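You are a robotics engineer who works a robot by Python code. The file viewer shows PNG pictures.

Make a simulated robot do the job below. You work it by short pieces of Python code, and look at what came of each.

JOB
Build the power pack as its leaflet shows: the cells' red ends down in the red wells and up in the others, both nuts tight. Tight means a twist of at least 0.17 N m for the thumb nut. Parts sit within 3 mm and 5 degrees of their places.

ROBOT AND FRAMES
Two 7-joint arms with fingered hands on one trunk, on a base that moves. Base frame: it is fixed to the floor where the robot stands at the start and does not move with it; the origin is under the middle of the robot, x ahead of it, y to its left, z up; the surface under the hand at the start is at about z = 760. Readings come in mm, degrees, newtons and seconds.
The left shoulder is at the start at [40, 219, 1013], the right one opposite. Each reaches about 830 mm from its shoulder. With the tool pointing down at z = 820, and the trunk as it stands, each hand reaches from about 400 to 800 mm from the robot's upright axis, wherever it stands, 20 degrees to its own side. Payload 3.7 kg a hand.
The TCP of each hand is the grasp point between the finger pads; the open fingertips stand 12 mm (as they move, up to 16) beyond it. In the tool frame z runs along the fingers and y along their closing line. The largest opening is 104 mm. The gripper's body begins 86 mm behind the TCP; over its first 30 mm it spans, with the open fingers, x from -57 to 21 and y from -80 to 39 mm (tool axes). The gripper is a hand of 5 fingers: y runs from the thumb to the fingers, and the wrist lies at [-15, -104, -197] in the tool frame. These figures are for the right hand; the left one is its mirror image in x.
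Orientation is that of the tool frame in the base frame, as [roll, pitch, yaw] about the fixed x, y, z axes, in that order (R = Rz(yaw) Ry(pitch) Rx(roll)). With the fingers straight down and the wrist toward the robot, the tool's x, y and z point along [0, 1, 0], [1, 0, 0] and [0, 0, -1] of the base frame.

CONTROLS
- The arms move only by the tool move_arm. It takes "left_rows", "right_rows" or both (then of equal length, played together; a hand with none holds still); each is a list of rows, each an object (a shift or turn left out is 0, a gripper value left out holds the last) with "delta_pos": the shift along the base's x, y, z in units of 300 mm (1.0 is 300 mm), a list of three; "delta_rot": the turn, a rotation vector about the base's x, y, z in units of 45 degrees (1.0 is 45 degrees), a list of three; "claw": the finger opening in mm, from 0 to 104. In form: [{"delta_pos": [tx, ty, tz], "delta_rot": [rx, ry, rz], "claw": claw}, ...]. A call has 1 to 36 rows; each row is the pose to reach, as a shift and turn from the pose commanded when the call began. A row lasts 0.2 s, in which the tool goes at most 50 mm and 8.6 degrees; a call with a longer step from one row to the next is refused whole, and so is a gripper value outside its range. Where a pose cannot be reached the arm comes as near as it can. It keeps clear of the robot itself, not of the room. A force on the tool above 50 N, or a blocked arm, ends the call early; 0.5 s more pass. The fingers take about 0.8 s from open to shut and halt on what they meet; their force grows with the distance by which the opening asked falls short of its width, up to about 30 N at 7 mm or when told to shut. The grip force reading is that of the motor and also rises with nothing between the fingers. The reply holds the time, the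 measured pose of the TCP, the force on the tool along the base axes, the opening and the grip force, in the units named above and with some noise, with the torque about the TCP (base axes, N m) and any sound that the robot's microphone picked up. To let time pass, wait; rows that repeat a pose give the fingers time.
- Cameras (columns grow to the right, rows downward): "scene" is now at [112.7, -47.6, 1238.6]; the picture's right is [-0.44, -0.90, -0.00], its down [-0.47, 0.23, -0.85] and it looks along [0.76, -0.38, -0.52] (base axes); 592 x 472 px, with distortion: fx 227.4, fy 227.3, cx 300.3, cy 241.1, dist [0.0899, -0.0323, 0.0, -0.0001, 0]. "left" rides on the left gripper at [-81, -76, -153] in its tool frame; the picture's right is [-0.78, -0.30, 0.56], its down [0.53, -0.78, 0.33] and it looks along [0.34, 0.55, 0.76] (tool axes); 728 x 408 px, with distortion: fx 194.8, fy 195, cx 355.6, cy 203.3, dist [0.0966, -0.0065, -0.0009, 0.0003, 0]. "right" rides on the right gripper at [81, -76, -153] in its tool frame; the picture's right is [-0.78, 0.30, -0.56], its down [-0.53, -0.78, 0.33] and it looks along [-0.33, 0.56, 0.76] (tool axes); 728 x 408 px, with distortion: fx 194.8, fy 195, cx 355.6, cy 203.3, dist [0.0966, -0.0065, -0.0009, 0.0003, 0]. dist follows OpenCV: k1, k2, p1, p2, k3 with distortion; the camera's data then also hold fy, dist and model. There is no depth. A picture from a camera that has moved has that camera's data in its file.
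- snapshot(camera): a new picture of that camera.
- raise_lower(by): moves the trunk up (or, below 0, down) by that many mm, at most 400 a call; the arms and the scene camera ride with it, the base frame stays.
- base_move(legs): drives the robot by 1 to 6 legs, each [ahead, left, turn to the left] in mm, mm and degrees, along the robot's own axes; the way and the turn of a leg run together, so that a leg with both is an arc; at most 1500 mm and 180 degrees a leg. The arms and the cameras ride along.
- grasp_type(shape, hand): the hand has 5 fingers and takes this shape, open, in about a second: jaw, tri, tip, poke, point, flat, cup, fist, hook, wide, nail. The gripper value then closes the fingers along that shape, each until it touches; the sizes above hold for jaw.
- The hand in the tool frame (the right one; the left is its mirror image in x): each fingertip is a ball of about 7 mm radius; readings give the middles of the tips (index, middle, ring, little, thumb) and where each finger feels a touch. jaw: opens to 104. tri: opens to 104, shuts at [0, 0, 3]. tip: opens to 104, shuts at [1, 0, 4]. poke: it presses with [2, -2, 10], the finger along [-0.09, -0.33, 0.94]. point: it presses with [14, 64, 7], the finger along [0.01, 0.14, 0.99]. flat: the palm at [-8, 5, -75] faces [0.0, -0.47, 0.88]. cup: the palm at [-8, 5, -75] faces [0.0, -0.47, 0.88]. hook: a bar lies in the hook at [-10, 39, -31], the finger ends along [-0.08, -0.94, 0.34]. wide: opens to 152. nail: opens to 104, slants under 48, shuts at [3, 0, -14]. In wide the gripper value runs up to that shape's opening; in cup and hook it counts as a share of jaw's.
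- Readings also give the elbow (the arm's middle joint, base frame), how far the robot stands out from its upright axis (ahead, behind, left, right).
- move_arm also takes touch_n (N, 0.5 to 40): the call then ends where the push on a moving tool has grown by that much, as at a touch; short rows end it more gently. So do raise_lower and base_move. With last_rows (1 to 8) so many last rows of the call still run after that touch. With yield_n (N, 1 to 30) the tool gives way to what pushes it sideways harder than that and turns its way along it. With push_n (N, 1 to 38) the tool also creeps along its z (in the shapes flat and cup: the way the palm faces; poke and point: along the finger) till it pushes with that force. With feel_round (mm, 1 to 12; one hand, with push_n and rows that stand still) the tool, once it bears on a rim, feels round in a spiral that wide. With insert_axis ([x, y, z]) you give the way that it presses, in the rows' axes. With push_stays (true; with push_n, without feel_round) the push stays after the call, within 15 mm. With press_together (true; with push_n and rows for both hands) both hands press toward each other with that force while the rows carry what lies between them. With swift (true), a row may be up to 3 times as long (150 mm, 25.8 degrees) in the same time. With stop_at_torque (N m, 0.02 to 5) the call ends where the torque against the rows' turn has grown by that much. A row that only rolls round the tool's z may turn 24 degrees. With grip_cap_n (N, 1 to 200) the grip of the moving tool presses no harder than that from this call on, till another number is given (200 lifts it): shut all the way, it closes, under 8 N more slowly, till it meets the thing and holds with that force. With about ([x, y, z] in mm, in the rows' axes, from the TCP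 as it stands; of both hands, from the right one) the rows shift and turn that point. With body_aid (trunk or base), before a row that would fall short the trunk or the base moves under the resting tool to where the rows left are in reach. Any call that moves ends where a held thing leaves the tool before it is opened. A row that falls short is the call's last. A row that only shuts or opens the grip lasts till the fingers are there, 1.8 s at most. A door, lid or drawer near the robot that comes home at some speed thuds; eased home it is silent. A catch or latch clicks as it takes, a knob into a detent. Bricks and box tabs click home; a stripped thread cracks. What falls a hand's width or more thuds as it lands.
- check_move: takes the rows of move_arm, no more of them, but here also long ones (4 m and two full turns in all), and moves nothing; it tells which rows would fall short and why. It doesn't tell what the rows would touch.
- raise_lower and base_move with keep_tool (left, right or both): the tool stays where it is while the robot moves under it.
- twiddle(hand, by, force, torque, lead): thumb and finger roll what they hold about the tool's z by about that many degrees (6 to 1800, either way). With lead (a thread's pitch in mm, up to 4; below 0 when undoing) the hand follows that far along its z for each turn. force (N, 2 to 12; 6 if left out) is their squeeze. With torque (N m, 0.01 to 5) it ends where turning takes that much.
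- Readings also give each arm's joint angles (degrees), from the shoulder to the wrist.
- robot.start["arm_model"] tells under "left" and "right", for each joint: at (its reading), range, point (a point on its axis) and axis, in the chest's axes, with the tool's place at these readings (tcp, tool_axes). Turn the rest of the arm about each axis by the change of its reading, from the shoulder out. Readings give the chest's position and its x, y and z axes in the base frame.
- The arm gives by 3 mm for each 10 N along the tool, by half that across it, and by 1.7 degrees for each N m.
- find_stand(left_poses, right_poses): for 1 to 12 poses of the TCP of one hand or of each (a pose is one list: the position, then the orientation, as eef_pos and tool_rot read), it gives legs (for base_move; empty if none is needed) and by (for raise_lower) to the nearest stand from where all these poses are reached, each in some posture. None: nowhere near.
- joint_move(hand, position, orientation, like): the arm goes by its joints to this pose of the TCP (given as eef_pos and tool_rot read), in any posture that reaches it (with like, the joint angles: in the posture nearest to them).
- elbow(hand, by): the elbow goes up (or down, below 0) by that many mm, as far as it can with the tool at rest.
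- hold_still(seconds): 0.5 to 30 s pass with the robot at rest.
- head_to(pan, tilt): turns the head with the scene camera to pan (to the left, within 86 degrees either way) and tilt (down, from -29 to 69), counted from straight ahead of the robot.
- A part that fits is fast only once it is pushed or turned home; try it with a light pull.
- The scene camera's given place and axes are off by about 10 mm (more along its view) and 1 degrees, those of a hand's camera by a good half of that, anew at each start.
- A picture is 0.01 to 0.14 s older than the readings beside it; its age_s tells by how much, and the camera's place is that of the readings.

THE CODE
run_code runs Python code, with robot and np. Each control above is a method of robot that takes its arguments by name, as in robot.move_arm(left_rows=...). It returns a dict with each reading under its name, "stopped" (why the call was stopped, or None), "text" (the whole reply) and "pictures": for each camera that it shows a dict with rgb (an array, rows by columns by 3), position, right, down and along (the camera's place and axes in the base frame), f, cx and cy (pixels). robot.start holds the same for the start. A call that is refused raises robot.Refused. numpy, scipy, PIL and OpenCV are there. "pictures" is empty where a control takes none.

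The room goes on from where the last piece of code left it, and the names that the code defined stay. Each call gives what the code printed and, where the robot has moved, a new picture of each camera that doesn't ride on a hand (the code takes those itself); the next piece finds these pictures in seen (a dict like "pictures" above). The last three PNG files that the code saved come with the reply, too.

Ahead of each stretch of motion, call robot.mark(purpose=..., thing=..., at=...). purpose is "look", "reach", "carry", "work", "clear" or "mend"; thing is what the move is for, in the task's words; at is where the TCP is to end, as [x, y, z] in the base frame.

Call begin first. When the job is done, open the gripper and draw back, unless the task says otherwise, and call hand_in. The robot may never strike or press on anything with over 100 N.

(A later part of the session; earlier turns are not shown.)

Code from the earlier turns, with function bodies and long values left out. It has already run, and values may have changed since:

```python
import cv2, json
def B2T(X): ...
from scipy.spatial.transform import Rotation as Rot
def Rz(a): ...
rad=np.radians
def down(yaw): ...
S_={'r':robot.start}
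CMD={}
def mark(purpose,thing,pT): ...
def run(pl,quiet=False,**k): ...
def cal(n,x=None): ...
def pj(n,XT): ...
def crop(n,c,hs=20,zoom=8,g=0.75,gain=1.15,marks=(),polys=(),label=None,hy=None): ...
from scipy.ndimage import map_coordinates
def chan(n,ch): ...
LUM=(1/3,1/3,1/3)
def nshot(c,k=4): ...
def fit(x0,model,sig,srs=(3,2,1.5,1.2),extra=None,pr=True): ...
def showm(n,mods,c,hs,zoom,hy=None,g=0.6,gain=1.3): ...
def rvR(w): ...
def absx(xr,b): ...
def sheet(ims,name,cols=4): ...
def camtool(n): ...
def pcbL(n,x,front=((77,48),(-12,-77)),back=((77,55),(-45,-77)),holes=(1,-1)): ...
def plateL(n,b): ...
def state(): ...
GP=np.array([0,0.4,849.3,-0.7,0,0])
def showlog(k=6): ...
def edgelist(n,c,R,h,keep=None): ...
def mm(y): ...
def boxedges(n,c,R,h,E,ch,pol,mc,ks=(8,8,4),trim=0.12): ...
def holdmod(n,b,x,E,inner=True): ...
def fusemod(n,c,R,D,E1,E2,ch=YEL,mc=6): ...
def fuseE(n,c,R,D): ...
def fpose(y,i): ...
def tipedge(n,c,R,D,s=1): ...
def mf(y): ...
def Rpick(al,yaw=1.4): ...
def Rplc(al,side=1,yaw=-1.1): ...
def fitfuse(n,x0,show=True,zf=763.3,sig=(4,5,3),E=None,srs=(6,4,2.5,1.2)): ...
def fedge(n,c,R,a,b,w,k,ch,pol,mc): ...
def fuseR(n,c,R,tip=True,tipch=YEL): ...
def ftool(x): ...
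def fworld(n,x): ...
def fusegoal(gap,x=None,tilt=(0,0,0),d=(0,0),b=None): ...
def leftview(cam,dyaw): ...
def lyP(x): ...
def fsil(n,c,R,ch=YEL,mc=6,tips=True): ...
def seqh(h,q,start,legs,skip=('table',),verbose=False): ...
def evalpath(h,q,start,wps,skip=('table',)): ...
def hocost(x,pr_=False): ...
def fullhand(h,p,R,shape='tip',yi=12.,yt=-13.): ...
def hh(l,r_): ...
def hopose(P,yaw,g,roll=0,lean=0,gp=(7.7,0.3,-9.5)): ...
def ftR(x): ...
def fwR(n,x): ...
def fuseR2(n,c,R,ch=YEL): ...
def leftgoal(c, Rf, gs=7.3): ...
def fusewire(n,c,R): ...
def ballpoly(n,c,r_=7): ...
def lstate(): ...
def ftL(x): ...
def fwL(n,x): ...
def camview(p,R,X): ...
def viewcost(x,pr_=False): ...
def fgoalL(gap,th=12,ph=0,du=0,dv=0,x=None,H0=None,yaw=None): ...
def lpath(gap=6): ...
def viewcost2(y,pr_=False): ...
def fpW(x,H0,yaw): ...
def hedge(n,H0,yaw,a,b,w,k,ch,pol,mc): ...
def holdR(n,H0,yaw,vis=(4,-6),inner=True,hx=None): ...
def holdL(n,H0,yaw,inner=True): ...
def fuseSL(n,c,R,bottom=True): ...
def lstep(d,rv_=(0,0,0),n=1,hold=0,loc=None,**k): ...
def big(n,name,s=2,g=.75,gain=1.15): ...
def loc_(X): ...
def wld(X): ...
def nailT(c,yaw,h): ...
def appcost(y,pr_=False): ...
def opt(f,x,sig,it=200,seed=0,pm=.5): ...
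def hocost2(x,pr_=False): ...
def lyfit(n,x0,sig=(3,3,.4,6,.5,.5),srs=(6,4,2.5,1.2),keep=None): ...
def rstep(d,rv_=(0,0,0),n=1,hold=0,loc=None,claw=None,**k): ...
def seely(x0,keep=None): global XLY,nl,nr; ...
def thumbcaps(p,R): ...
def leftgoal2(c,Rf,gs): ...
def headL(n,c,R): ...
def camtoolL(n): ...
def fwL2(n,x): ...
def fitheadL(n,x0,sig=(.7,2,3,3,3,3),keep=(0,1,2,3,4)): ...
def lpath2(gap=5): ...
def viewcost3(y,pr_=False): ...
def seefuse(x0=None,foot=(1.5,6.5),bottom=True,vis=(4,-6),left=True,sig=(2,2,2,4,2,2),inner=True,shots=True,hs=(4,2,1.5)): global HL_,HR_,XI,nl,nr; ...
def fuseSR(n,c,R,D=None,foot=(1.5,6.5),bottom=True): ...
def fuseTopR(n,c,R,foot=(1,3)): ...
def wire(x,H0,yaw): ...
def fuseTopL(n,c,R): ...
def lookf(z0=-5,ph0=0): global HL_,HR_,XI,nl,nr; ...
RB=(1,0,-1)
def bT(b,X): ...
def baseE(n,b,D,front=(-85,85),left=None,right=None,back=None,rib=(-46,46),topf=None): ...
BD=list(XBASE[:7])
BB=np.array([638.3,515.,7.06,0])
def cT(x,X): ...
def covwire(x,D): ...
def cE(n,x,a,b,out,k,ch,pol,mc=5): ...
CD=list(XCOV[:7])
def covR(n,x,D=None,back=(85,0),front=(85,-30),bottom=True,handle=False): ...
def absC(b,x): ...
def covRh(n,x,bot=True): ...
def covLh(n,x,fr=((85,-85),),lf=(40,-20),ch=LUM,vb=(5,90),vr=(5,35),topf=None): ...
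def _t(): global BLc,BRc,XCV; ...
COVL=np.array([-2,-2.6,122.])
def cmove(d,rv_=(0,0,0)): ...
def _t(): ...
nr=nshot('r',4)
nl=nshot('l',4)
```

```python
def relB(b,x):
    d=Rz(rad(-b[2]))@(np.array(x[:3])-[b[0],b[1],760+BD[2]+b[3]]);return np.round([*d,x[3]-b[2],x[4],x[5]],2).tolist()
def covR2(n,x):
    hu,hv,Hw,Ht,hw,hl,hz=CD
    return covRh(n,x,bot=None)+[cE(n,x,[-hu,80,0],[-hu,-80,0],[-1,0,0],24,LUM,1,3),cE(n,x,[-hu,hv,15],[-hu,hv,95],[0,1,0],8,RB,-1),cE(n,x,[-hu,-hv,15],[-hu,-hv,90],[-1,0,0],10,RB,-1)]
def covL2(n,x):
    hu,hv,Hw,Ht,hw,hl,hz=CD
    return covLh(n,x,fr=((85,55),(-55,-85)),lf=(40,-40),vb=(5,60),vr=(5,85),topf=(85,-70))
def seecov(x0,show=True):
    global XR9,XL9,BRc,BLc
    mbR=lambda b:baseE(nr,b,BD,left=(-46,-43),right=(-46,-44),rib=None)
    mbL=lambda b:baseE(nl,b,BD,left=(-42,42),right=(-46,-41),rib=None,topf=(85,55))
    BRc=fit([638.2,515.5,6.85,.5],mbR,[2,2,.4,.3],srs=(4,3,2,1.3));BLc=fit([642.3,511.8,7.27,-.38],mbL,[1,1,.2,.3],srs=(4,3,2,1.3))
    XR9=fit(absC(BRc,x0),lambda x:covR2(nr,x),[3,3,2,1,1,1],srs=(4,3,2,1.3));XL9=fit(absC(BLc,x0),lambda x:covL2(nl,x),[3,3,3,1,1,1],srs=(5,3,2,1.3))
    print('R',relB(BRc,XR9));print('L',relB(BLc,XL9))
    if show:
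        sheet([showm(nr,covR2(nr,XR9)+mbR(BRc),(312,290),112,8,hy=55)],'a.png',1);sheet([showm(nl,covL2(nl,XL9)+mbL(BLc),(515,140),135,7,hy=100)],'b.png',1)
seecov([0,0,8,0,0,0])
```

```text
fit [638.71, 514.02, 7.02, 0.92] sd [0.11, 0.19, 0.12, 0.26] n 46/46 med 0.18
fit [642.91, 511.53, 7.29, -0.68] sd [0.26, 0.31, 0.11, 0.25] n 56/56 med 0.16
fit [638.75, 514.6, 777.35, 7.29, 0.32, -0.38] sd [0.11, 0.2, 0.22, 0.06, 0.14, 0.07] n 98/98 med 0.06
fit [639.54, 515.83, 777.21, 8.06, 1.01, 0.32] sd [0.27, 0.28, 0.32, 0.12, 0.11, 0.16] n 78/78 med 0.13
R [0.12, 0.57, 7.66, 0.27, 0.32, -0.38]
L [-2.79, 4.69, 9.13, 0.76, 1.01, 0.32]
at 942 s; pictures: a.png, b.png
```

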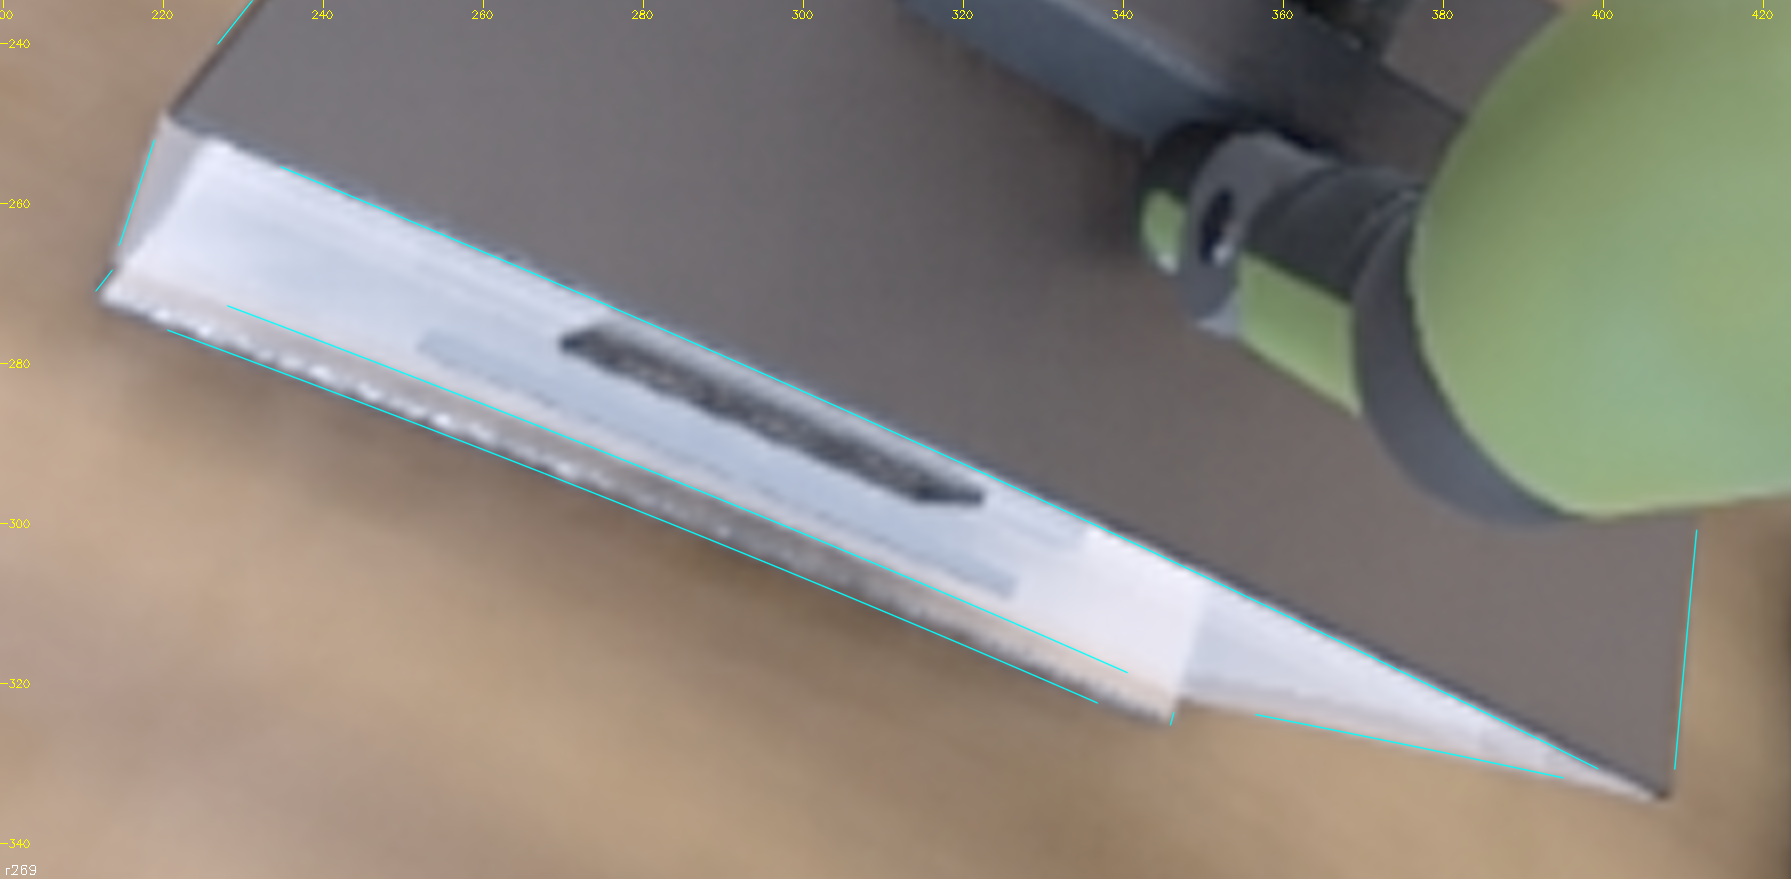

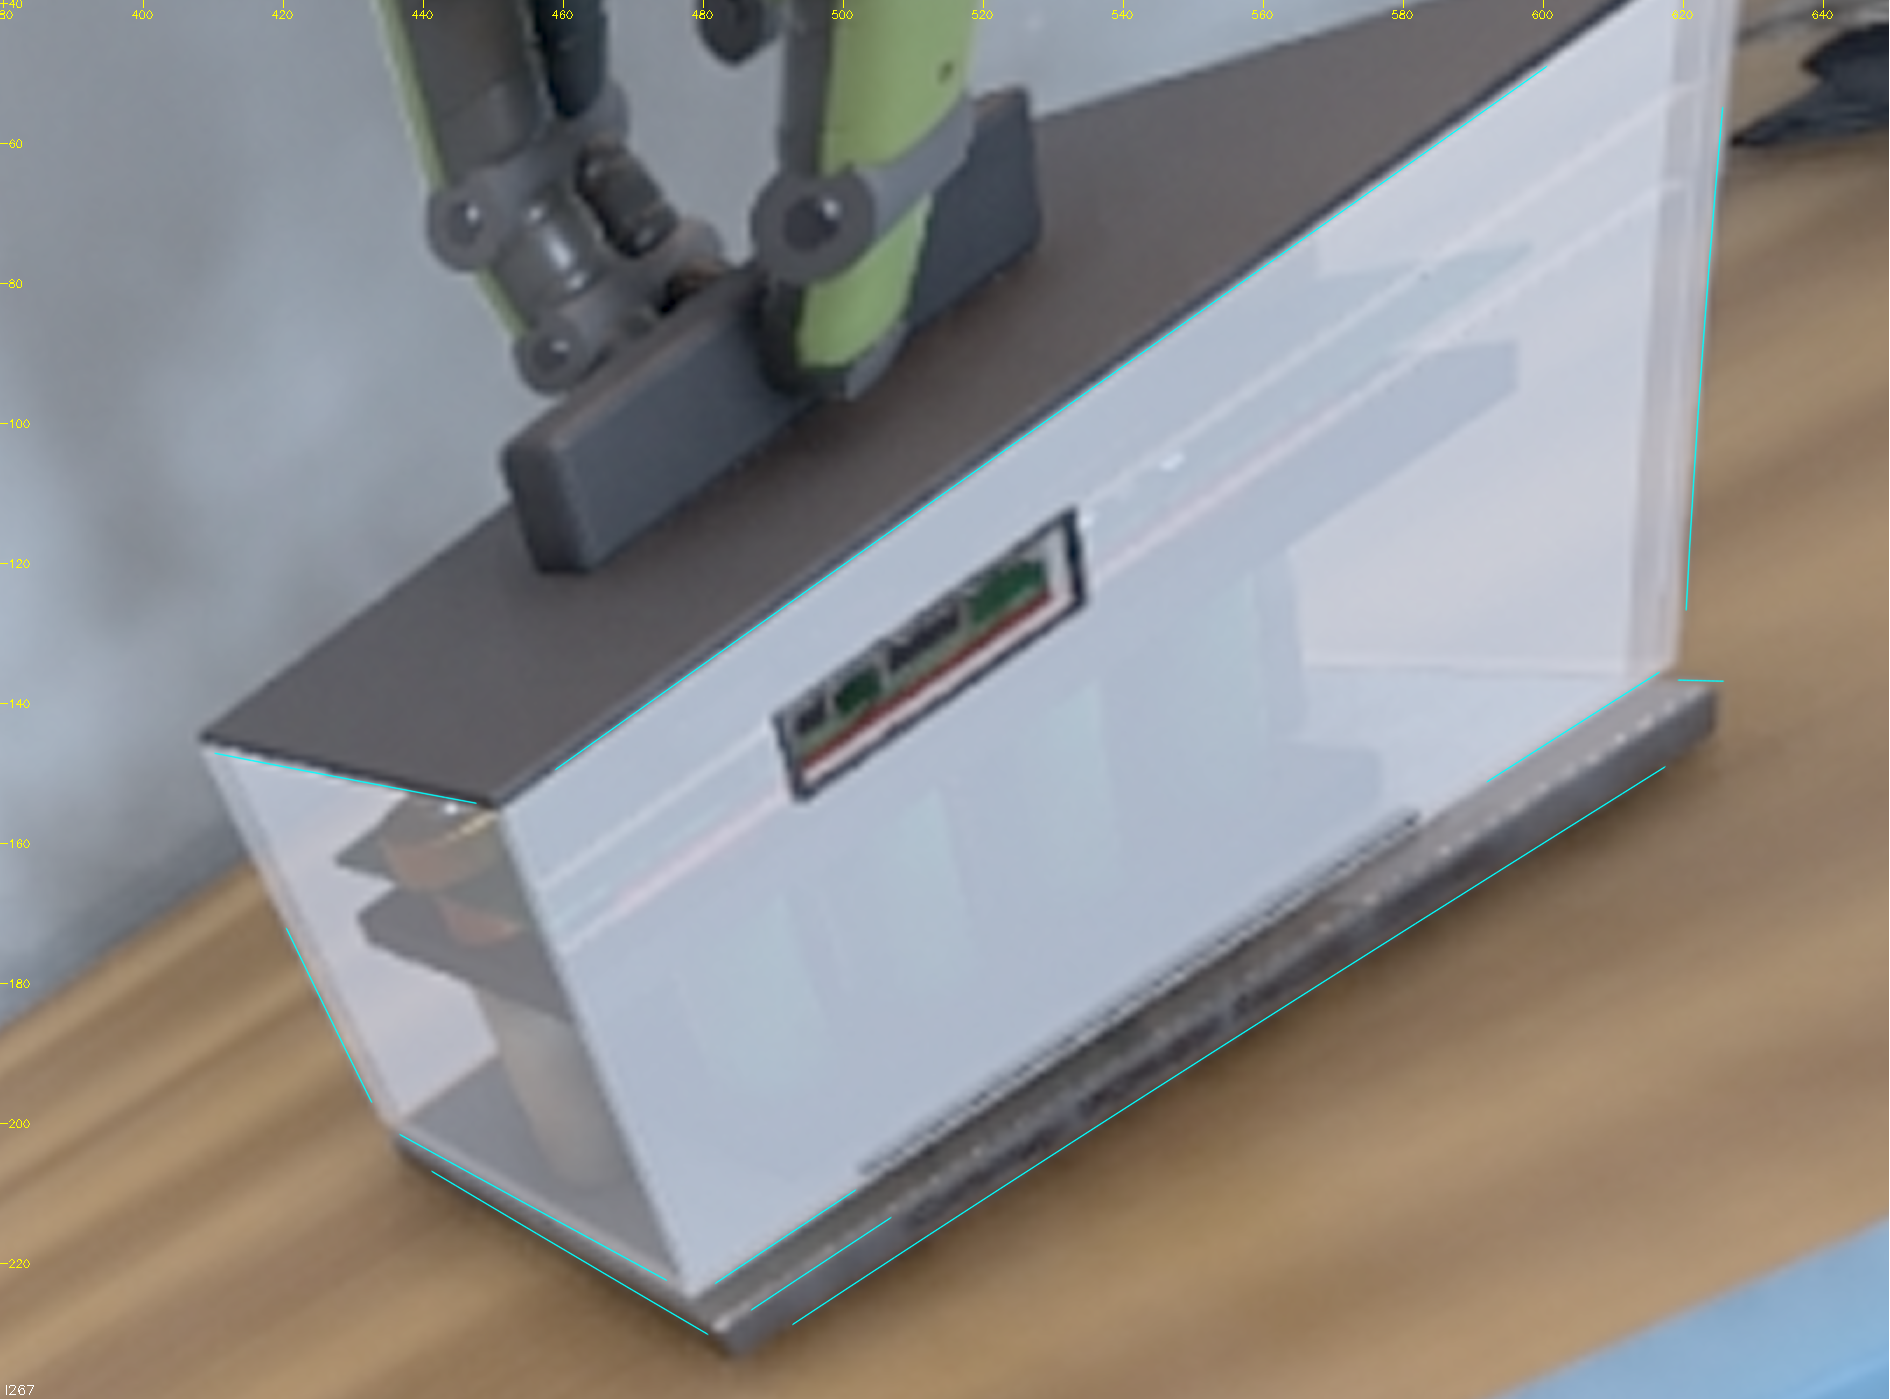

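```python
def prof(n,b,z=0,vs=((20,48),(-15,15),(-48,-20),(58,80),(-80,-58))):
    us=np.arange(-52,-28,.1);out=[]
    for v0,v1 in vs:
        VV=np.linspace(v0,v1,30);X=np.array([[u,v,BD[2]+z] for v in VV for u in us]);uv=pj(n,bT(b,X));a=chan(n,LUM)
        out.append(map_coordinates(a,[uv[:,1],uv[:,0]],order=3).reshape(30,-1).mean(0))
    im=np.full((600,1440,3),255,np.uint8)
    for u in range(-52,-28): x=int((u+52)*60);cv2.line(im,(x,0),(x,600),(220,220,220),1);cv2.putText(im,str(u),(x+2,12),0,.45,(0,0,0),1)
    for o,c in zip(out,[(255,0,0),(0,160,0),(0,0,255),(255,150,0),(0,200,200)]): cv2.polylines(im,[np.c_[(us+52)*60,600-o*2.4].astype(np.int32)],False,c,1,16)
    return im
print(BRc,Rz(rad(-BRc[2]))@(B2T(cal(nr)['position'])-bT(BRc,[[0,0,BD[2]]])[0]))
sheet([prof(nr,BRc),prof('r268',np.array([638.23,515.45,6.85,1.07]))],'a.png',1)
```

```text
[638.7 514.    7.    0.9] [-72.   76.7 270.7]
at 942 s; pictures: a.png
```

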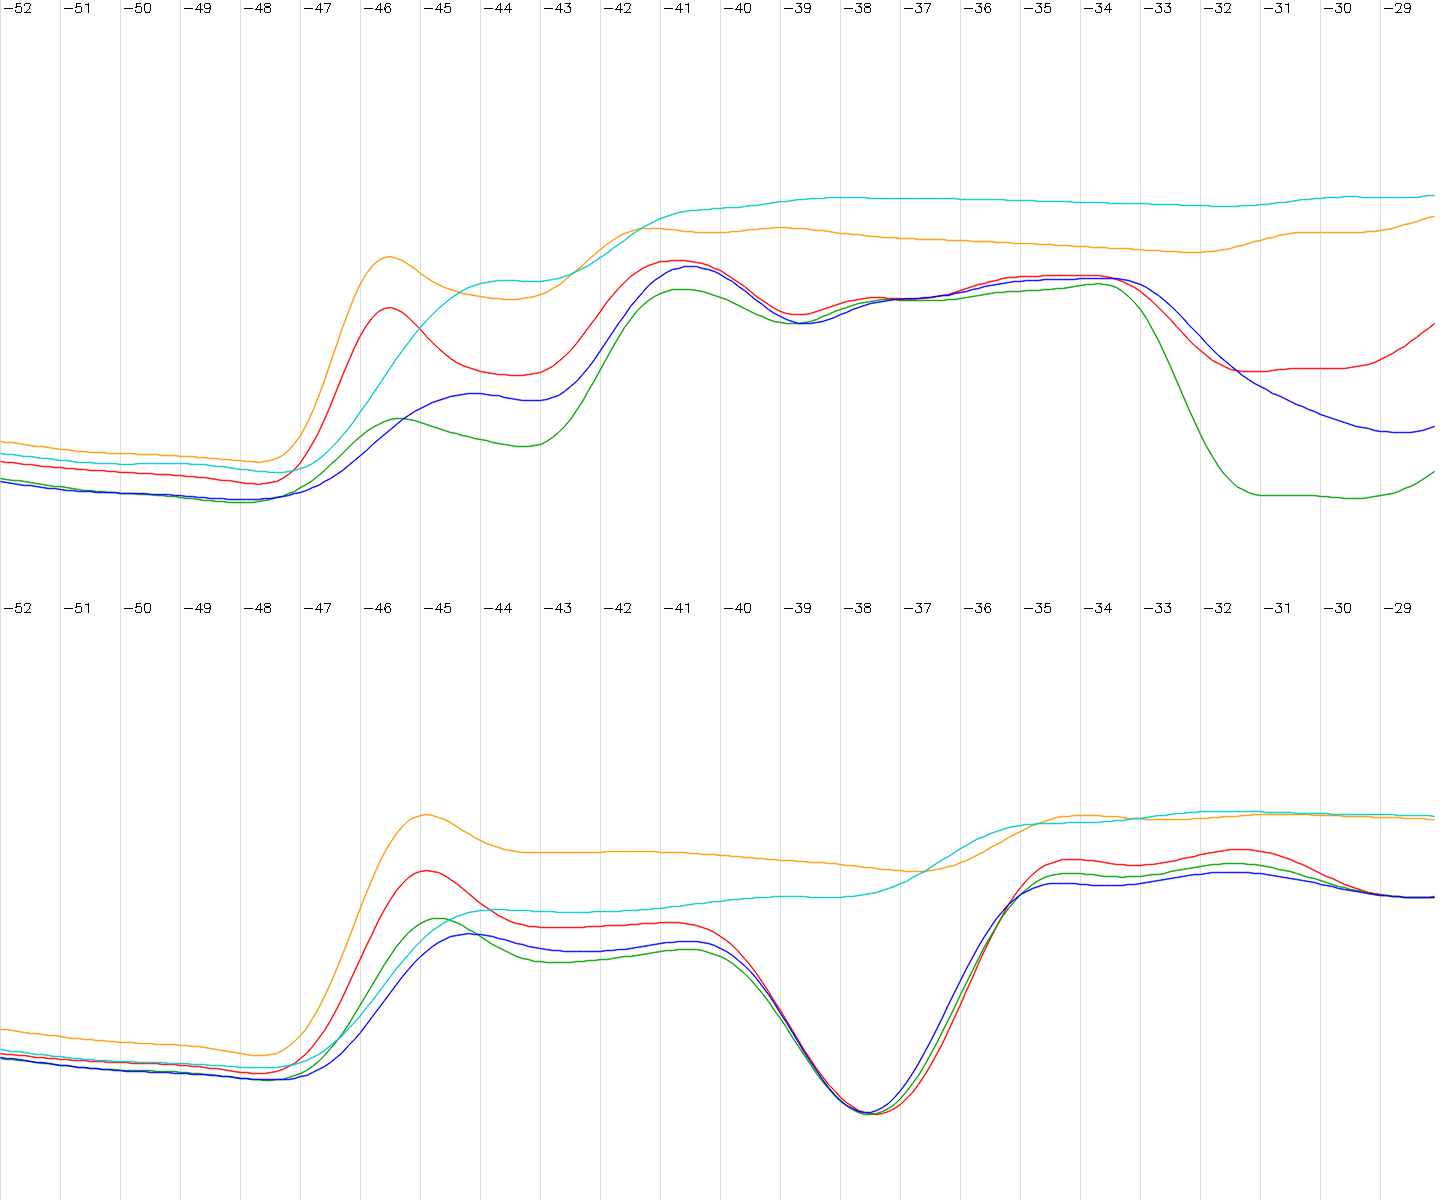

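```python
def _t():
    ps=[]
    for z in (1,2.5,4,5.5,7,8.5,10,11.5):
        t=min(1,z/2.5);ps.append((*cmove([-.3*t,-.5*t,-z],np.array([-.3,.2,-.25])*t),None))
    ps+=[ps[-1]]*2
    r=run({'right':ps},quiet=True,touch_n=4.);state();print(r.get('right_mean force'),r['time_s'],[l for l in r['text'].split('\n') if 'sound' in l or 'click' in l or 'heard' in l])
_t()
nr=nshot('r',4);nl=nshot('l',4);seecov([0,0,0.5,0,0,0])
```

```text
yaw 7.0 p [640.4 515.1 894.2] w 8.6 g 13.6 F [-0.7 -0.   2.6] T 0.00 -0.02 [-0.000] I [ 8.1 10.2  4.6] M [-8.  10.5  4.4] T [  1.8 -12.8   2.7] [[7.8, 6.1, 3.8], [-8.8, 6.0, 3.9], None, None, [1.3, -7.9, 3.1]] stopped in row 6 (right hand): the force on the tool changed by as much as was asked; the commanded pose now lies on the row's line, as far along as the tool got
None 943.3 ['heard: snap']
fit [639.26, 516.11, 6.97, 0.89] sd [0.11, 0.19, 0.12, 0.29] n 46/46 med 0.12
fit [643.04, 510.86, 7.31, -0.59] sd [0.28, 0.34, 0.13, 0.28] n 53/56 med 0.18
fit [635.32, 517.31, 774.19, 7.12, 1.21, 1.77] sd [0.15, 0.33, 0.24, 0.08, 0.19, 0.08] n 90/98 med 0.19
fit [641.5, 515.07, 768.97, 6.22, 1.69, 0.74] sd [0.31, 0.26, 0.36, 0.12, 0.1, 0.19] n 71/78 med 0.15
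R [-3.77, 1.67, 4.53, 0.15, 1.21, 1.77]
L [-0.99, 4.37, 0.8, -1.09, 1.69, 0.74]
at 943 s; pictures: scene, a.png, b.png
```

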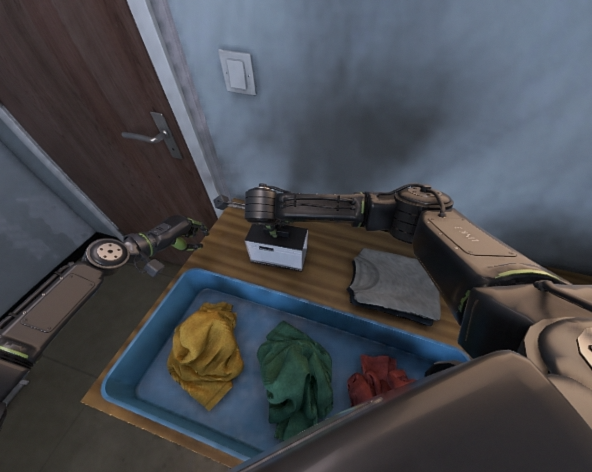

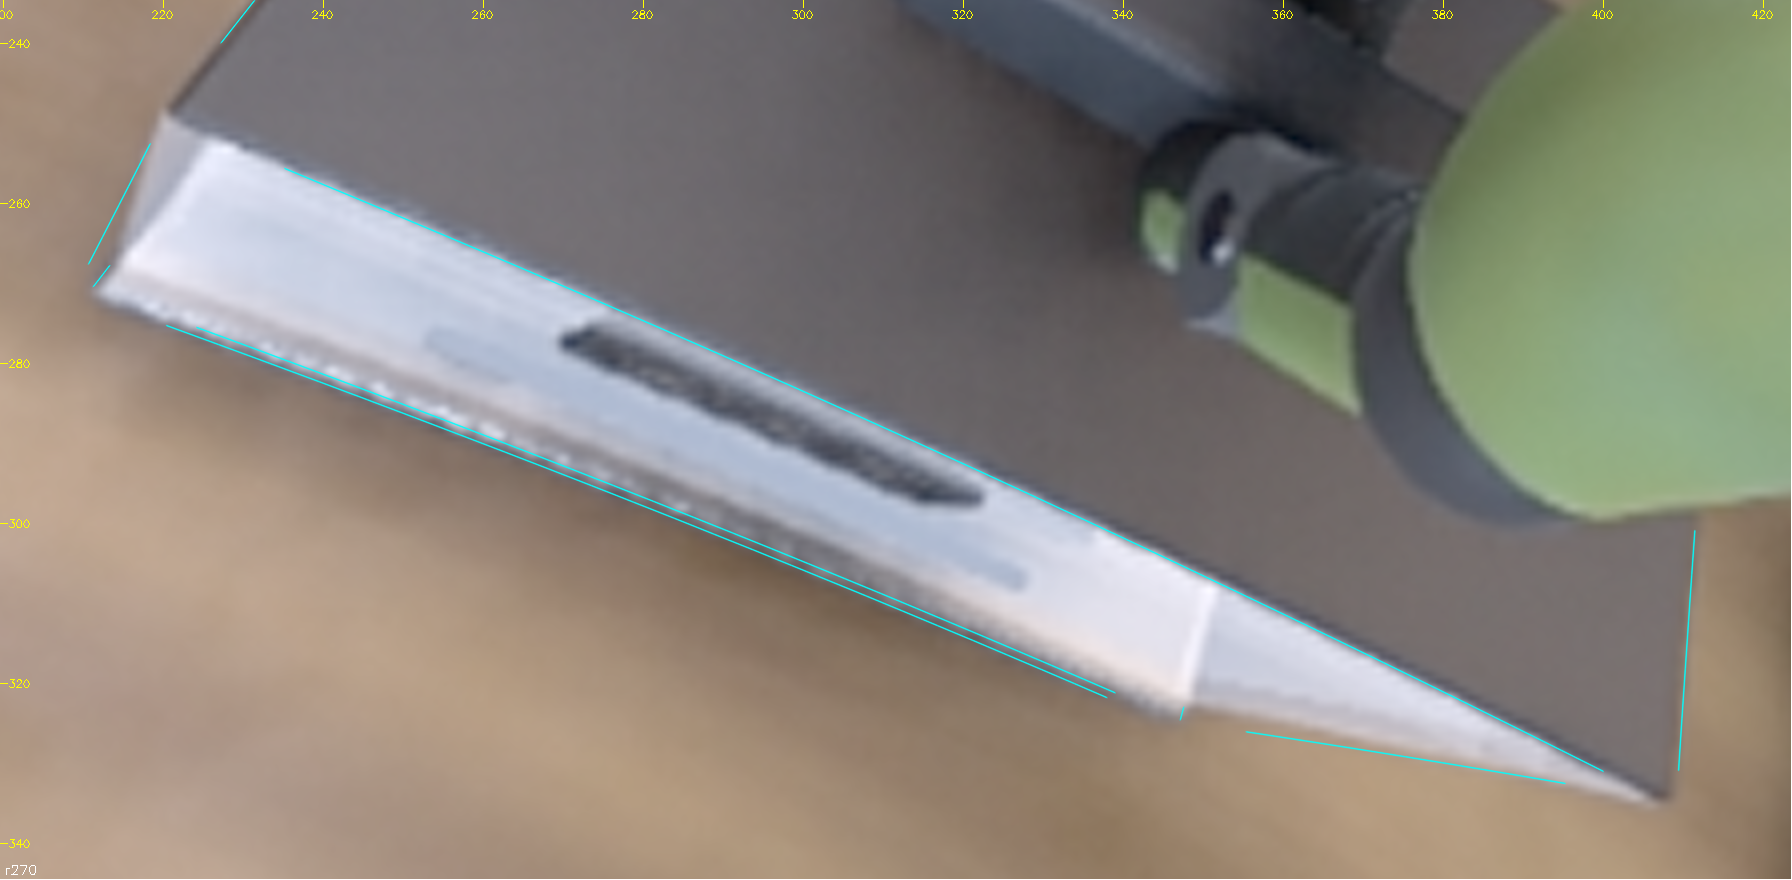

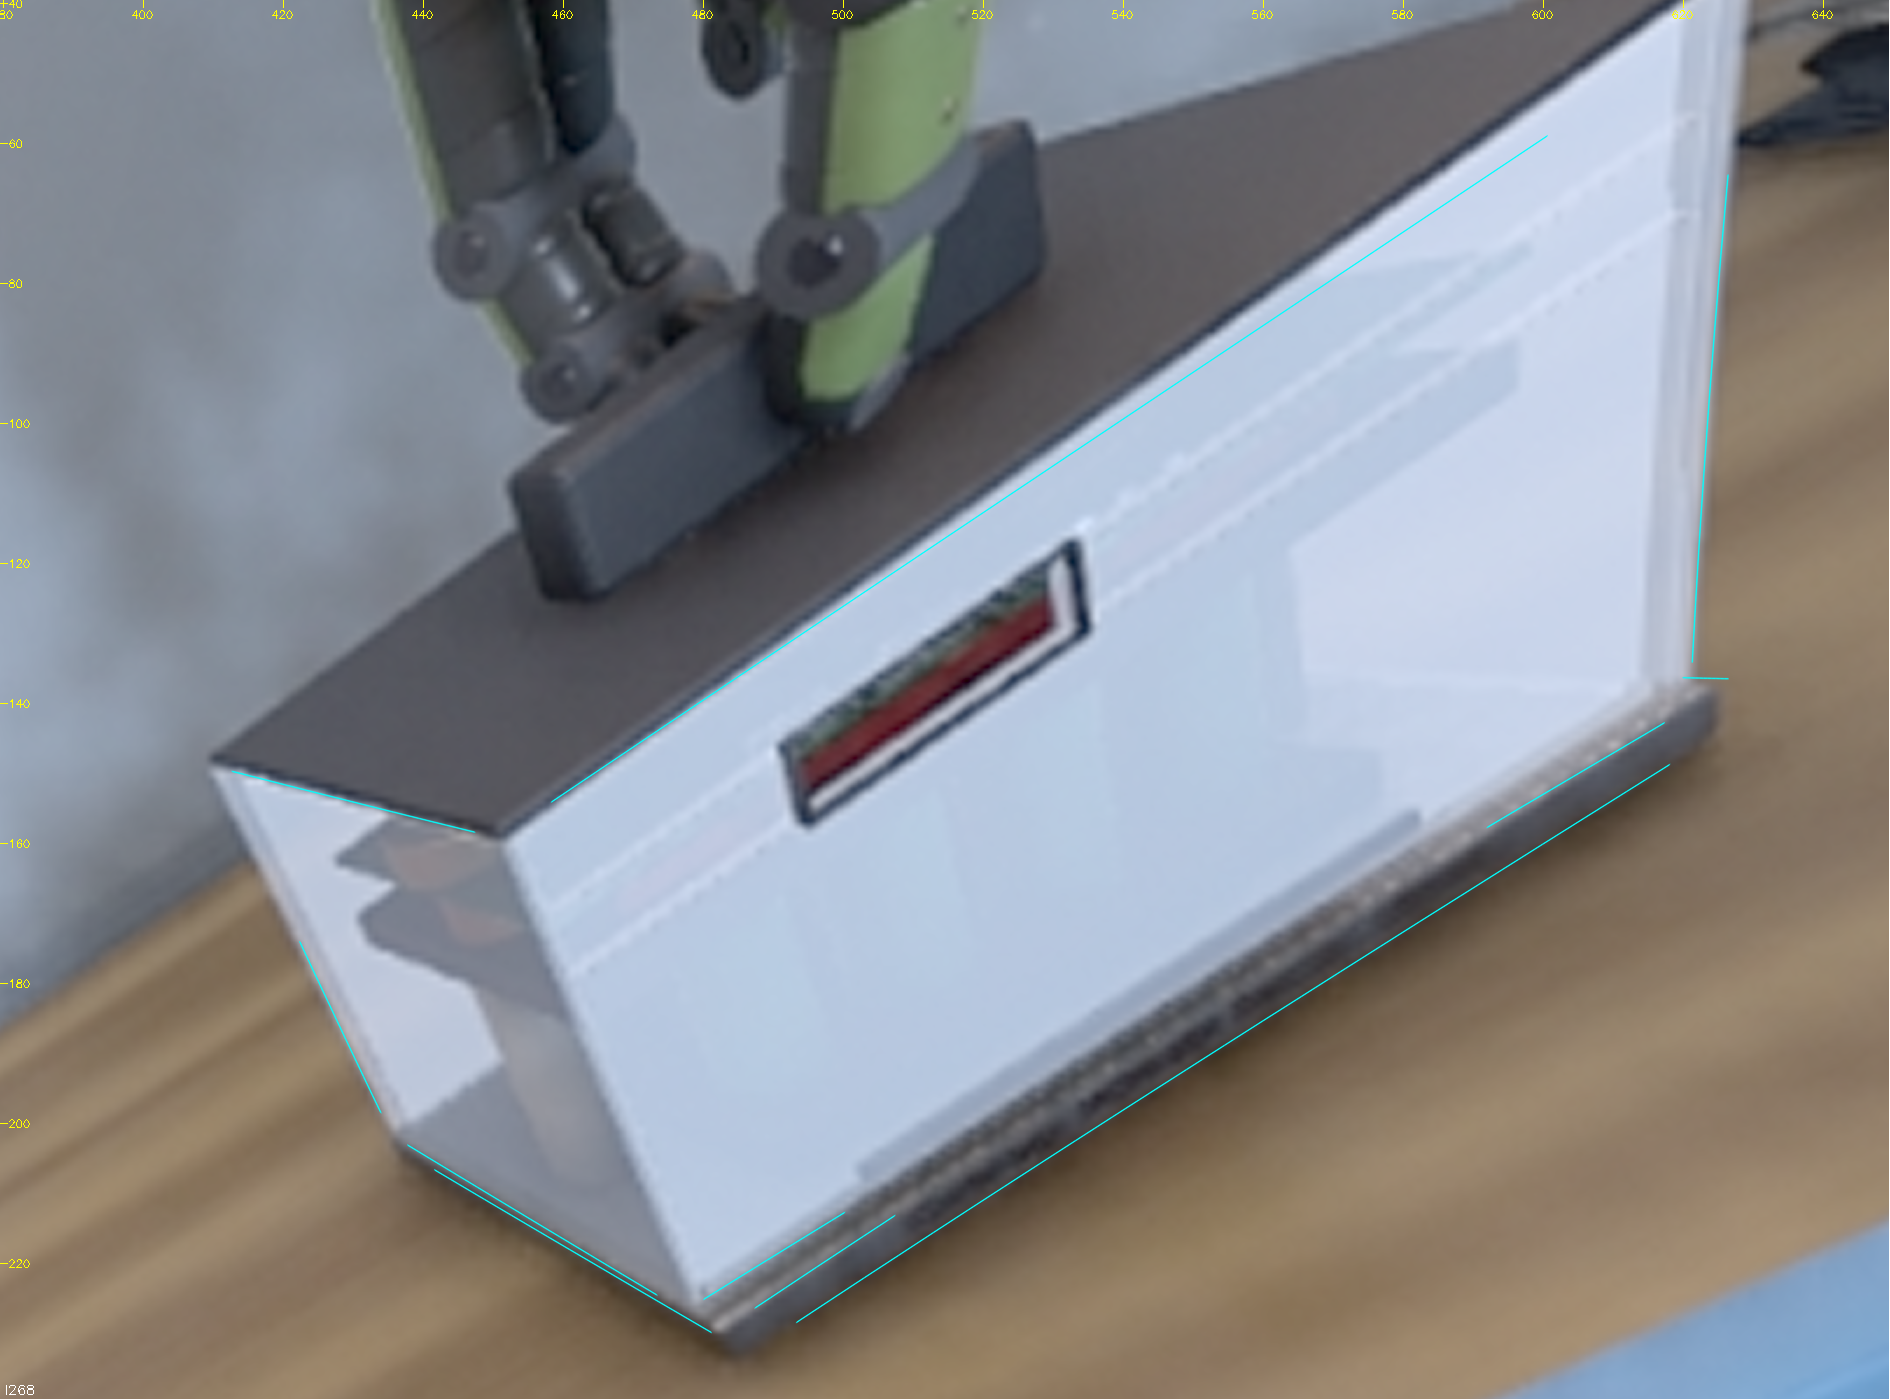

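```python
print(S_['r']['text'])
def _t():
    global XR9,XL9
    bL=np.array([642.91,511.53,7.29,-.68])
    mbR=lambda b:baseE(nr,b,BD,left=(-46,-43),right=(-46,-44),rib=None)
    XL9=fit([639.54,515.5,772.5,7.8,.7,.4],lambda x:covL2(nl,x),[2,2,2,.5,.7,.7],srs=(2,1.5,1.2))
    XR9=fit([639.3,516,772,7.1,.1,-.2],lambda x:covR2(nr,x),[2,2,2,1,.7,.7],srs=(2,1.5,1.2))
    print('R',relB(BRc,XR9));print('L',relB(bL,XL9),'(before: -2.79 4.69 9.13 .76 1.01 .32)')
    ims=[crop(n,c,22,14,g=.7,gain=1.2) for n in ('l267',nl) for c in ((445,200),(482,220),(612,140))]
    sheet(ims,'a.png',3)
    sheet([prof(nr,BRc)],'b.png',1)
_t()
```

```text
time_s: 943.3
left_eef_pos: [801.7, 417.4, 873.8]
left_tool_rot: [152.1, 6.7, 55.3]
left_force: [-0.4, -0.2, 0.3]
left_ft_torque: [0.02, -0.01, -0.06]
left_width: 25.4
left_grasp_force: 0.0
left_shape: tip
left_fingertips: [[-1.0, 18.9, 4.1], [9.8, -2.3, -48.2], [25.8, -6.7, -54.9], [37.2, -9.0, -62.2], [1.1, -20.2, 2.9]]
left_joint angles: [46.3, 32.5, -56.9, 72.0, 100.3, -28.7, -44.8]
left_elbow: [381.9, 605.8, 1042.2]
right_eef_pos: [797.4, 199.0, 894.2]
right_tool_rot: [179.6, -0.4, 72.2]
right_force: [-0.2, -0.6, -2.6]
right_ft_torque: [-0.02, 0.01, 0.0]
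right_width: 8.6
right_grasp_force: 13.6
right_shape: tri
right_fingertips: [[8.1, 10.2, 4.6], [-8.0, 10.5, 4.4], [-24.9, -5.2, -66.1], [-36.7, -6.1, -70.4], [1.8, -12.8, 2.7]]
right_touch: [[7.8, 6.1, 3.8], [-8.8, 6.0, 3.9], -, -, [1.3, -7.9, 3.1]]
right_joint angles: [65.5, 26.5, -80.9, 94.2, 31.0, -94.7, 97.8]
right_elbow: [626.5, -70.7, 1102.7]
right joints allow a turn about the tool's z of: [100.0, -170.0]
trunk travel left (down, up): [-460.0, 12.0]
robot x, y, heading: [237.5, 181.0, 15.3]
stands out: [651.0, 297.0, 454.0, 410.0]
chest position: [242.5, 180.5, 1221.7]
chest axes: [[0.9655, 0.2603, -0.0033], [-0.2603, 0.9655, -0.0002], [0.0032, 0.0011, 1.0]]
head pan, tilt: [-22.0, 51.9]
heard: snap
stopped in row 6 (right hand): the force on the tool changed by as much as was asked; the commanded pose now lies on the row's line, as far along as the tool got
fit [640.81, 514.77, 773.39, 7.12, 0.38, -0.23] sd [0.29, 0.31, 0.33, 0.11, 0.09, 0.15] n 78/78 med 0.16
fit [639.09, 515.65, 773.37, 6.76, -0.06, -0.05] sd [0.11, 0.21, 0.22, 0.06, 0.14, 0.07] n 96/98 med 0.07
R [-0.23, -0.44, 3.71, -0.21, -0.06, -0.05]
L [-1.67, 3.48, 5.3, -0.17, 0.38, -0.23] (before: -2.79 4.69 9.13 .76 1.01 .32)
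at 943 s; pictures: a.png, b.png
```

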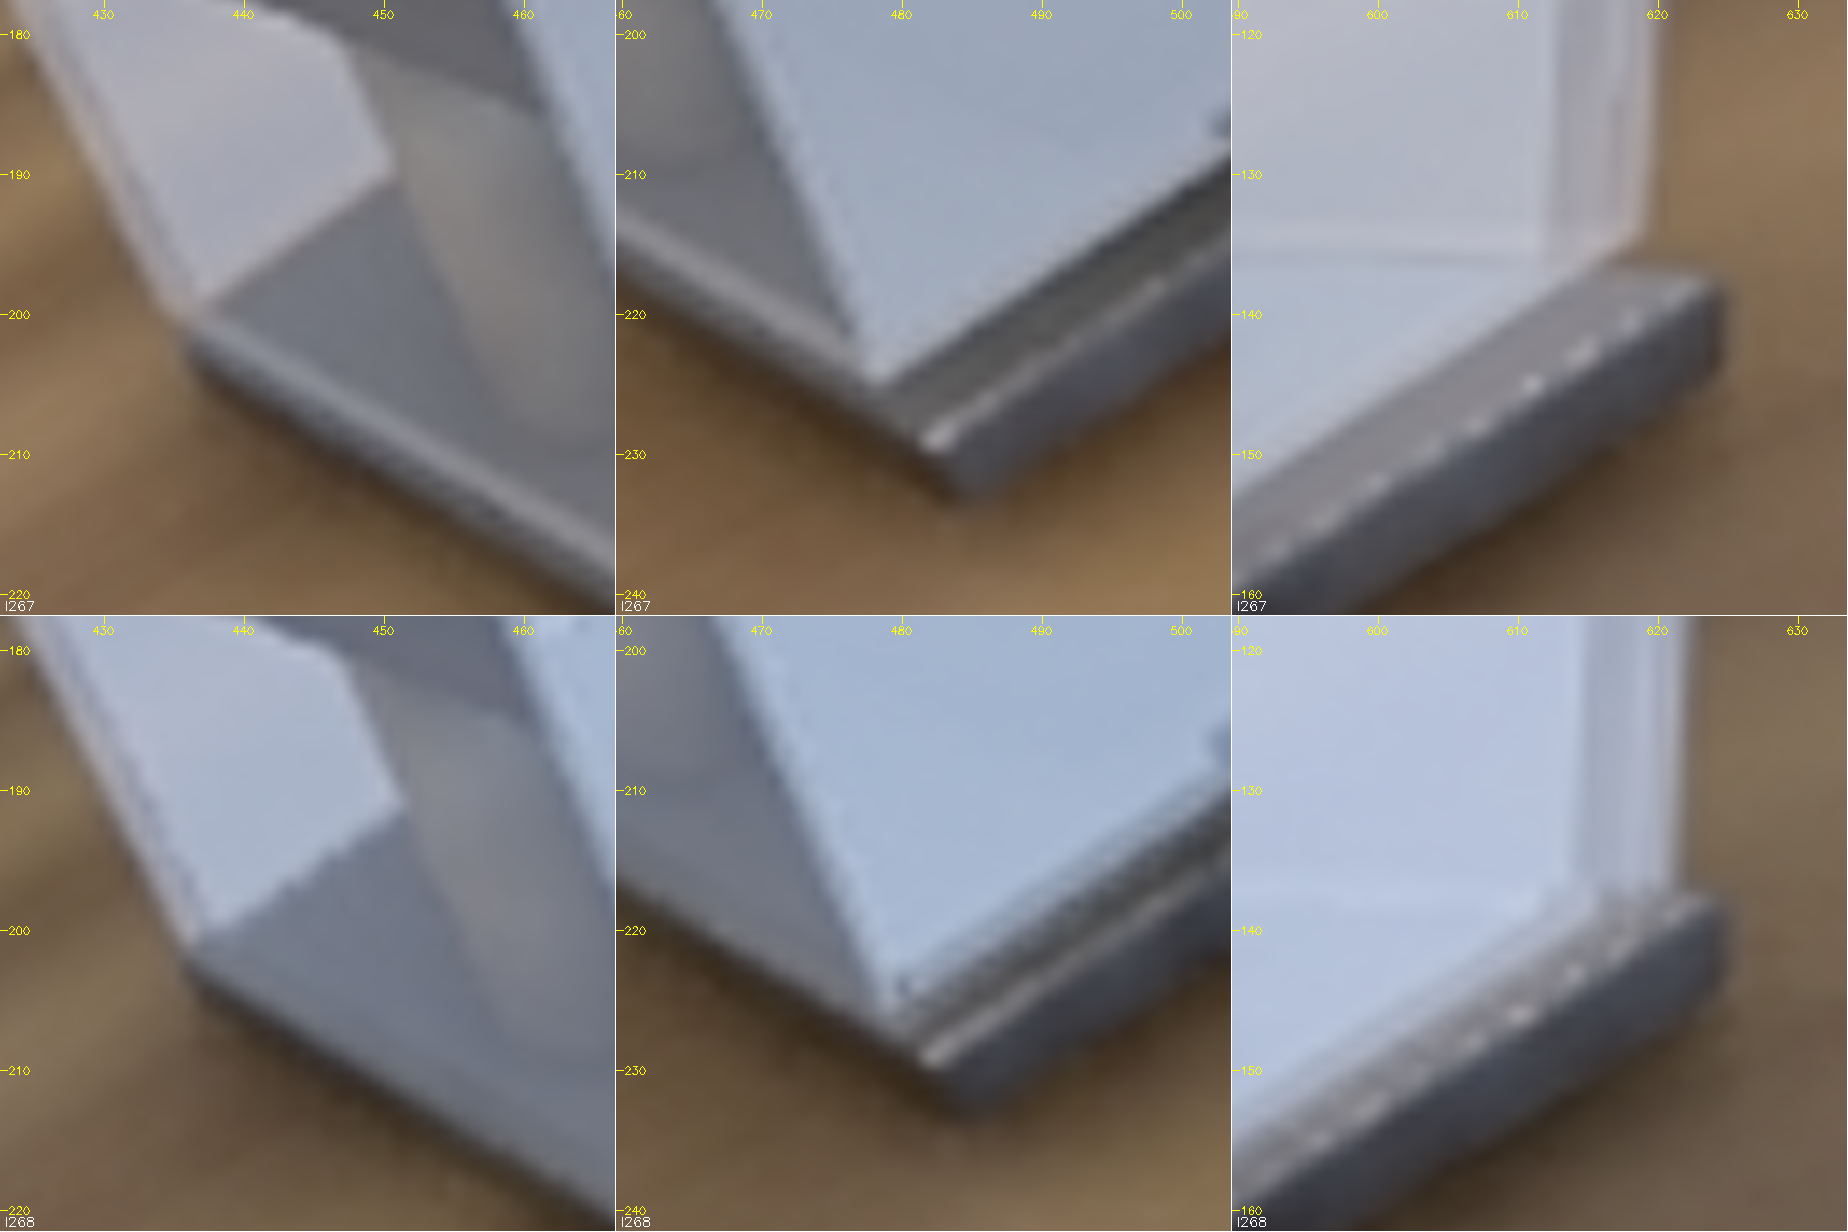

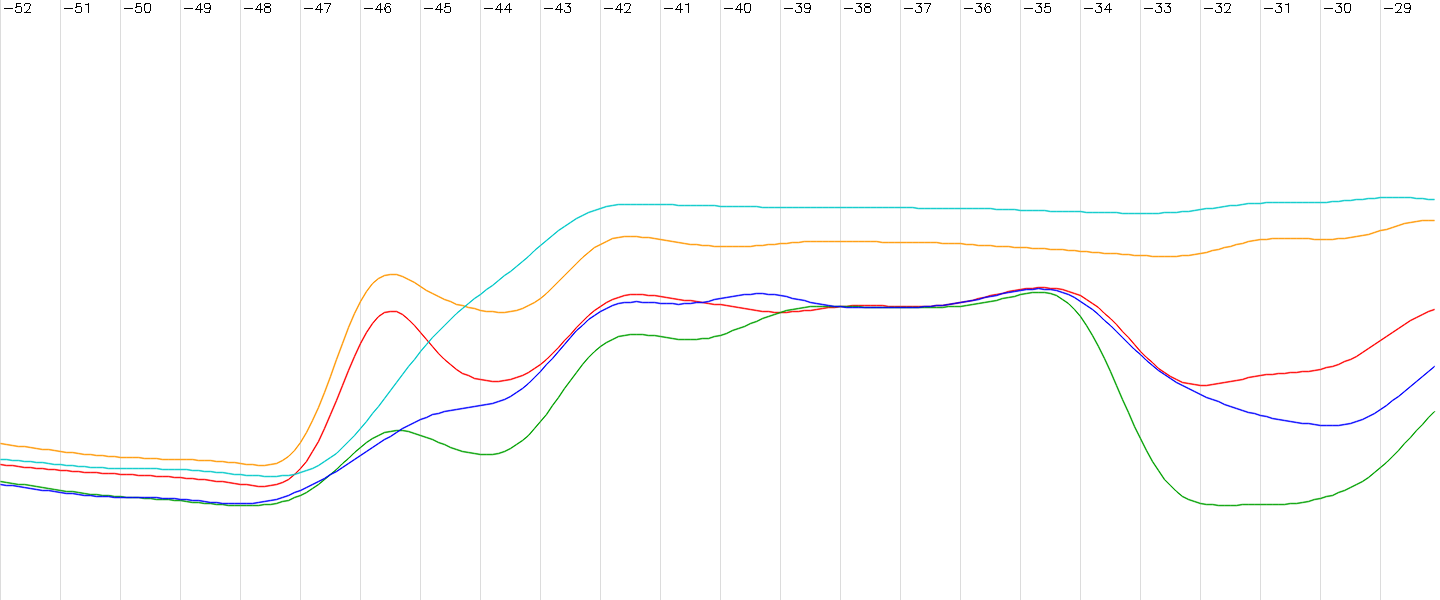

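```python
def heard(r): return [l for l in r['text'].split('\n') if 'heard' in l]
def _t():
    global nr,nl,XR9,XL9
    mark('work','press the cover home',(640.4,515.1,891))
    p,R=CMD['right'];ps=[(p-[0,0,z],R,None) for z in (1.2,2.4,3.6,4.8,4.8,4.8)]
    r=run({'right':ps},quiet=True,touch_n=13.);state();print(r.get('right_mean force'),r['time_s'],heard(r))
    nr=nshot('r',3);nl=nshot('l',3)
    XL9=fit(XL9,lambda x:covL2(nl,x),[2,2,2,.5,.7,.7],srs=(2,1.5,1.2))
    sheet([crop(n,c,22,14,g=.7,gain=1.2) for n in ('l268',nl) for c in ((445,200),(482,220),(612,140))]+[crop(n,(452,155),22,14,g=.7,gain=1.2) for n in ('l267','l268',nl)],'a.png',3)
_t()
```

```text
yaw 7.0 p [640.5 514.9 894.8] w 9.2 g 14.2 F [-0.3 -2.2 -5.4] T 0.04 -0.01 [0.000] I [ 8.1 10.2  4.6] M [-7.7  9.   4.2] T [  1.8 -12.8   2.7] [[8.3, 5.7, 3.5], [-8.1, 5.7, 3.1], None, None, [1.0, -7.6, 3.2]] 
[-0.59, 0.45, 4.52] 944.6 []
fit [640.77, 514.54, 773.51, 7.04, 0.26, -0.32] sd [0.28, 0.3, 0.32, 0.11, 0.09, 0.14] n 77/78 med 0.17
at 945 s; pictures: scene, a.png
```

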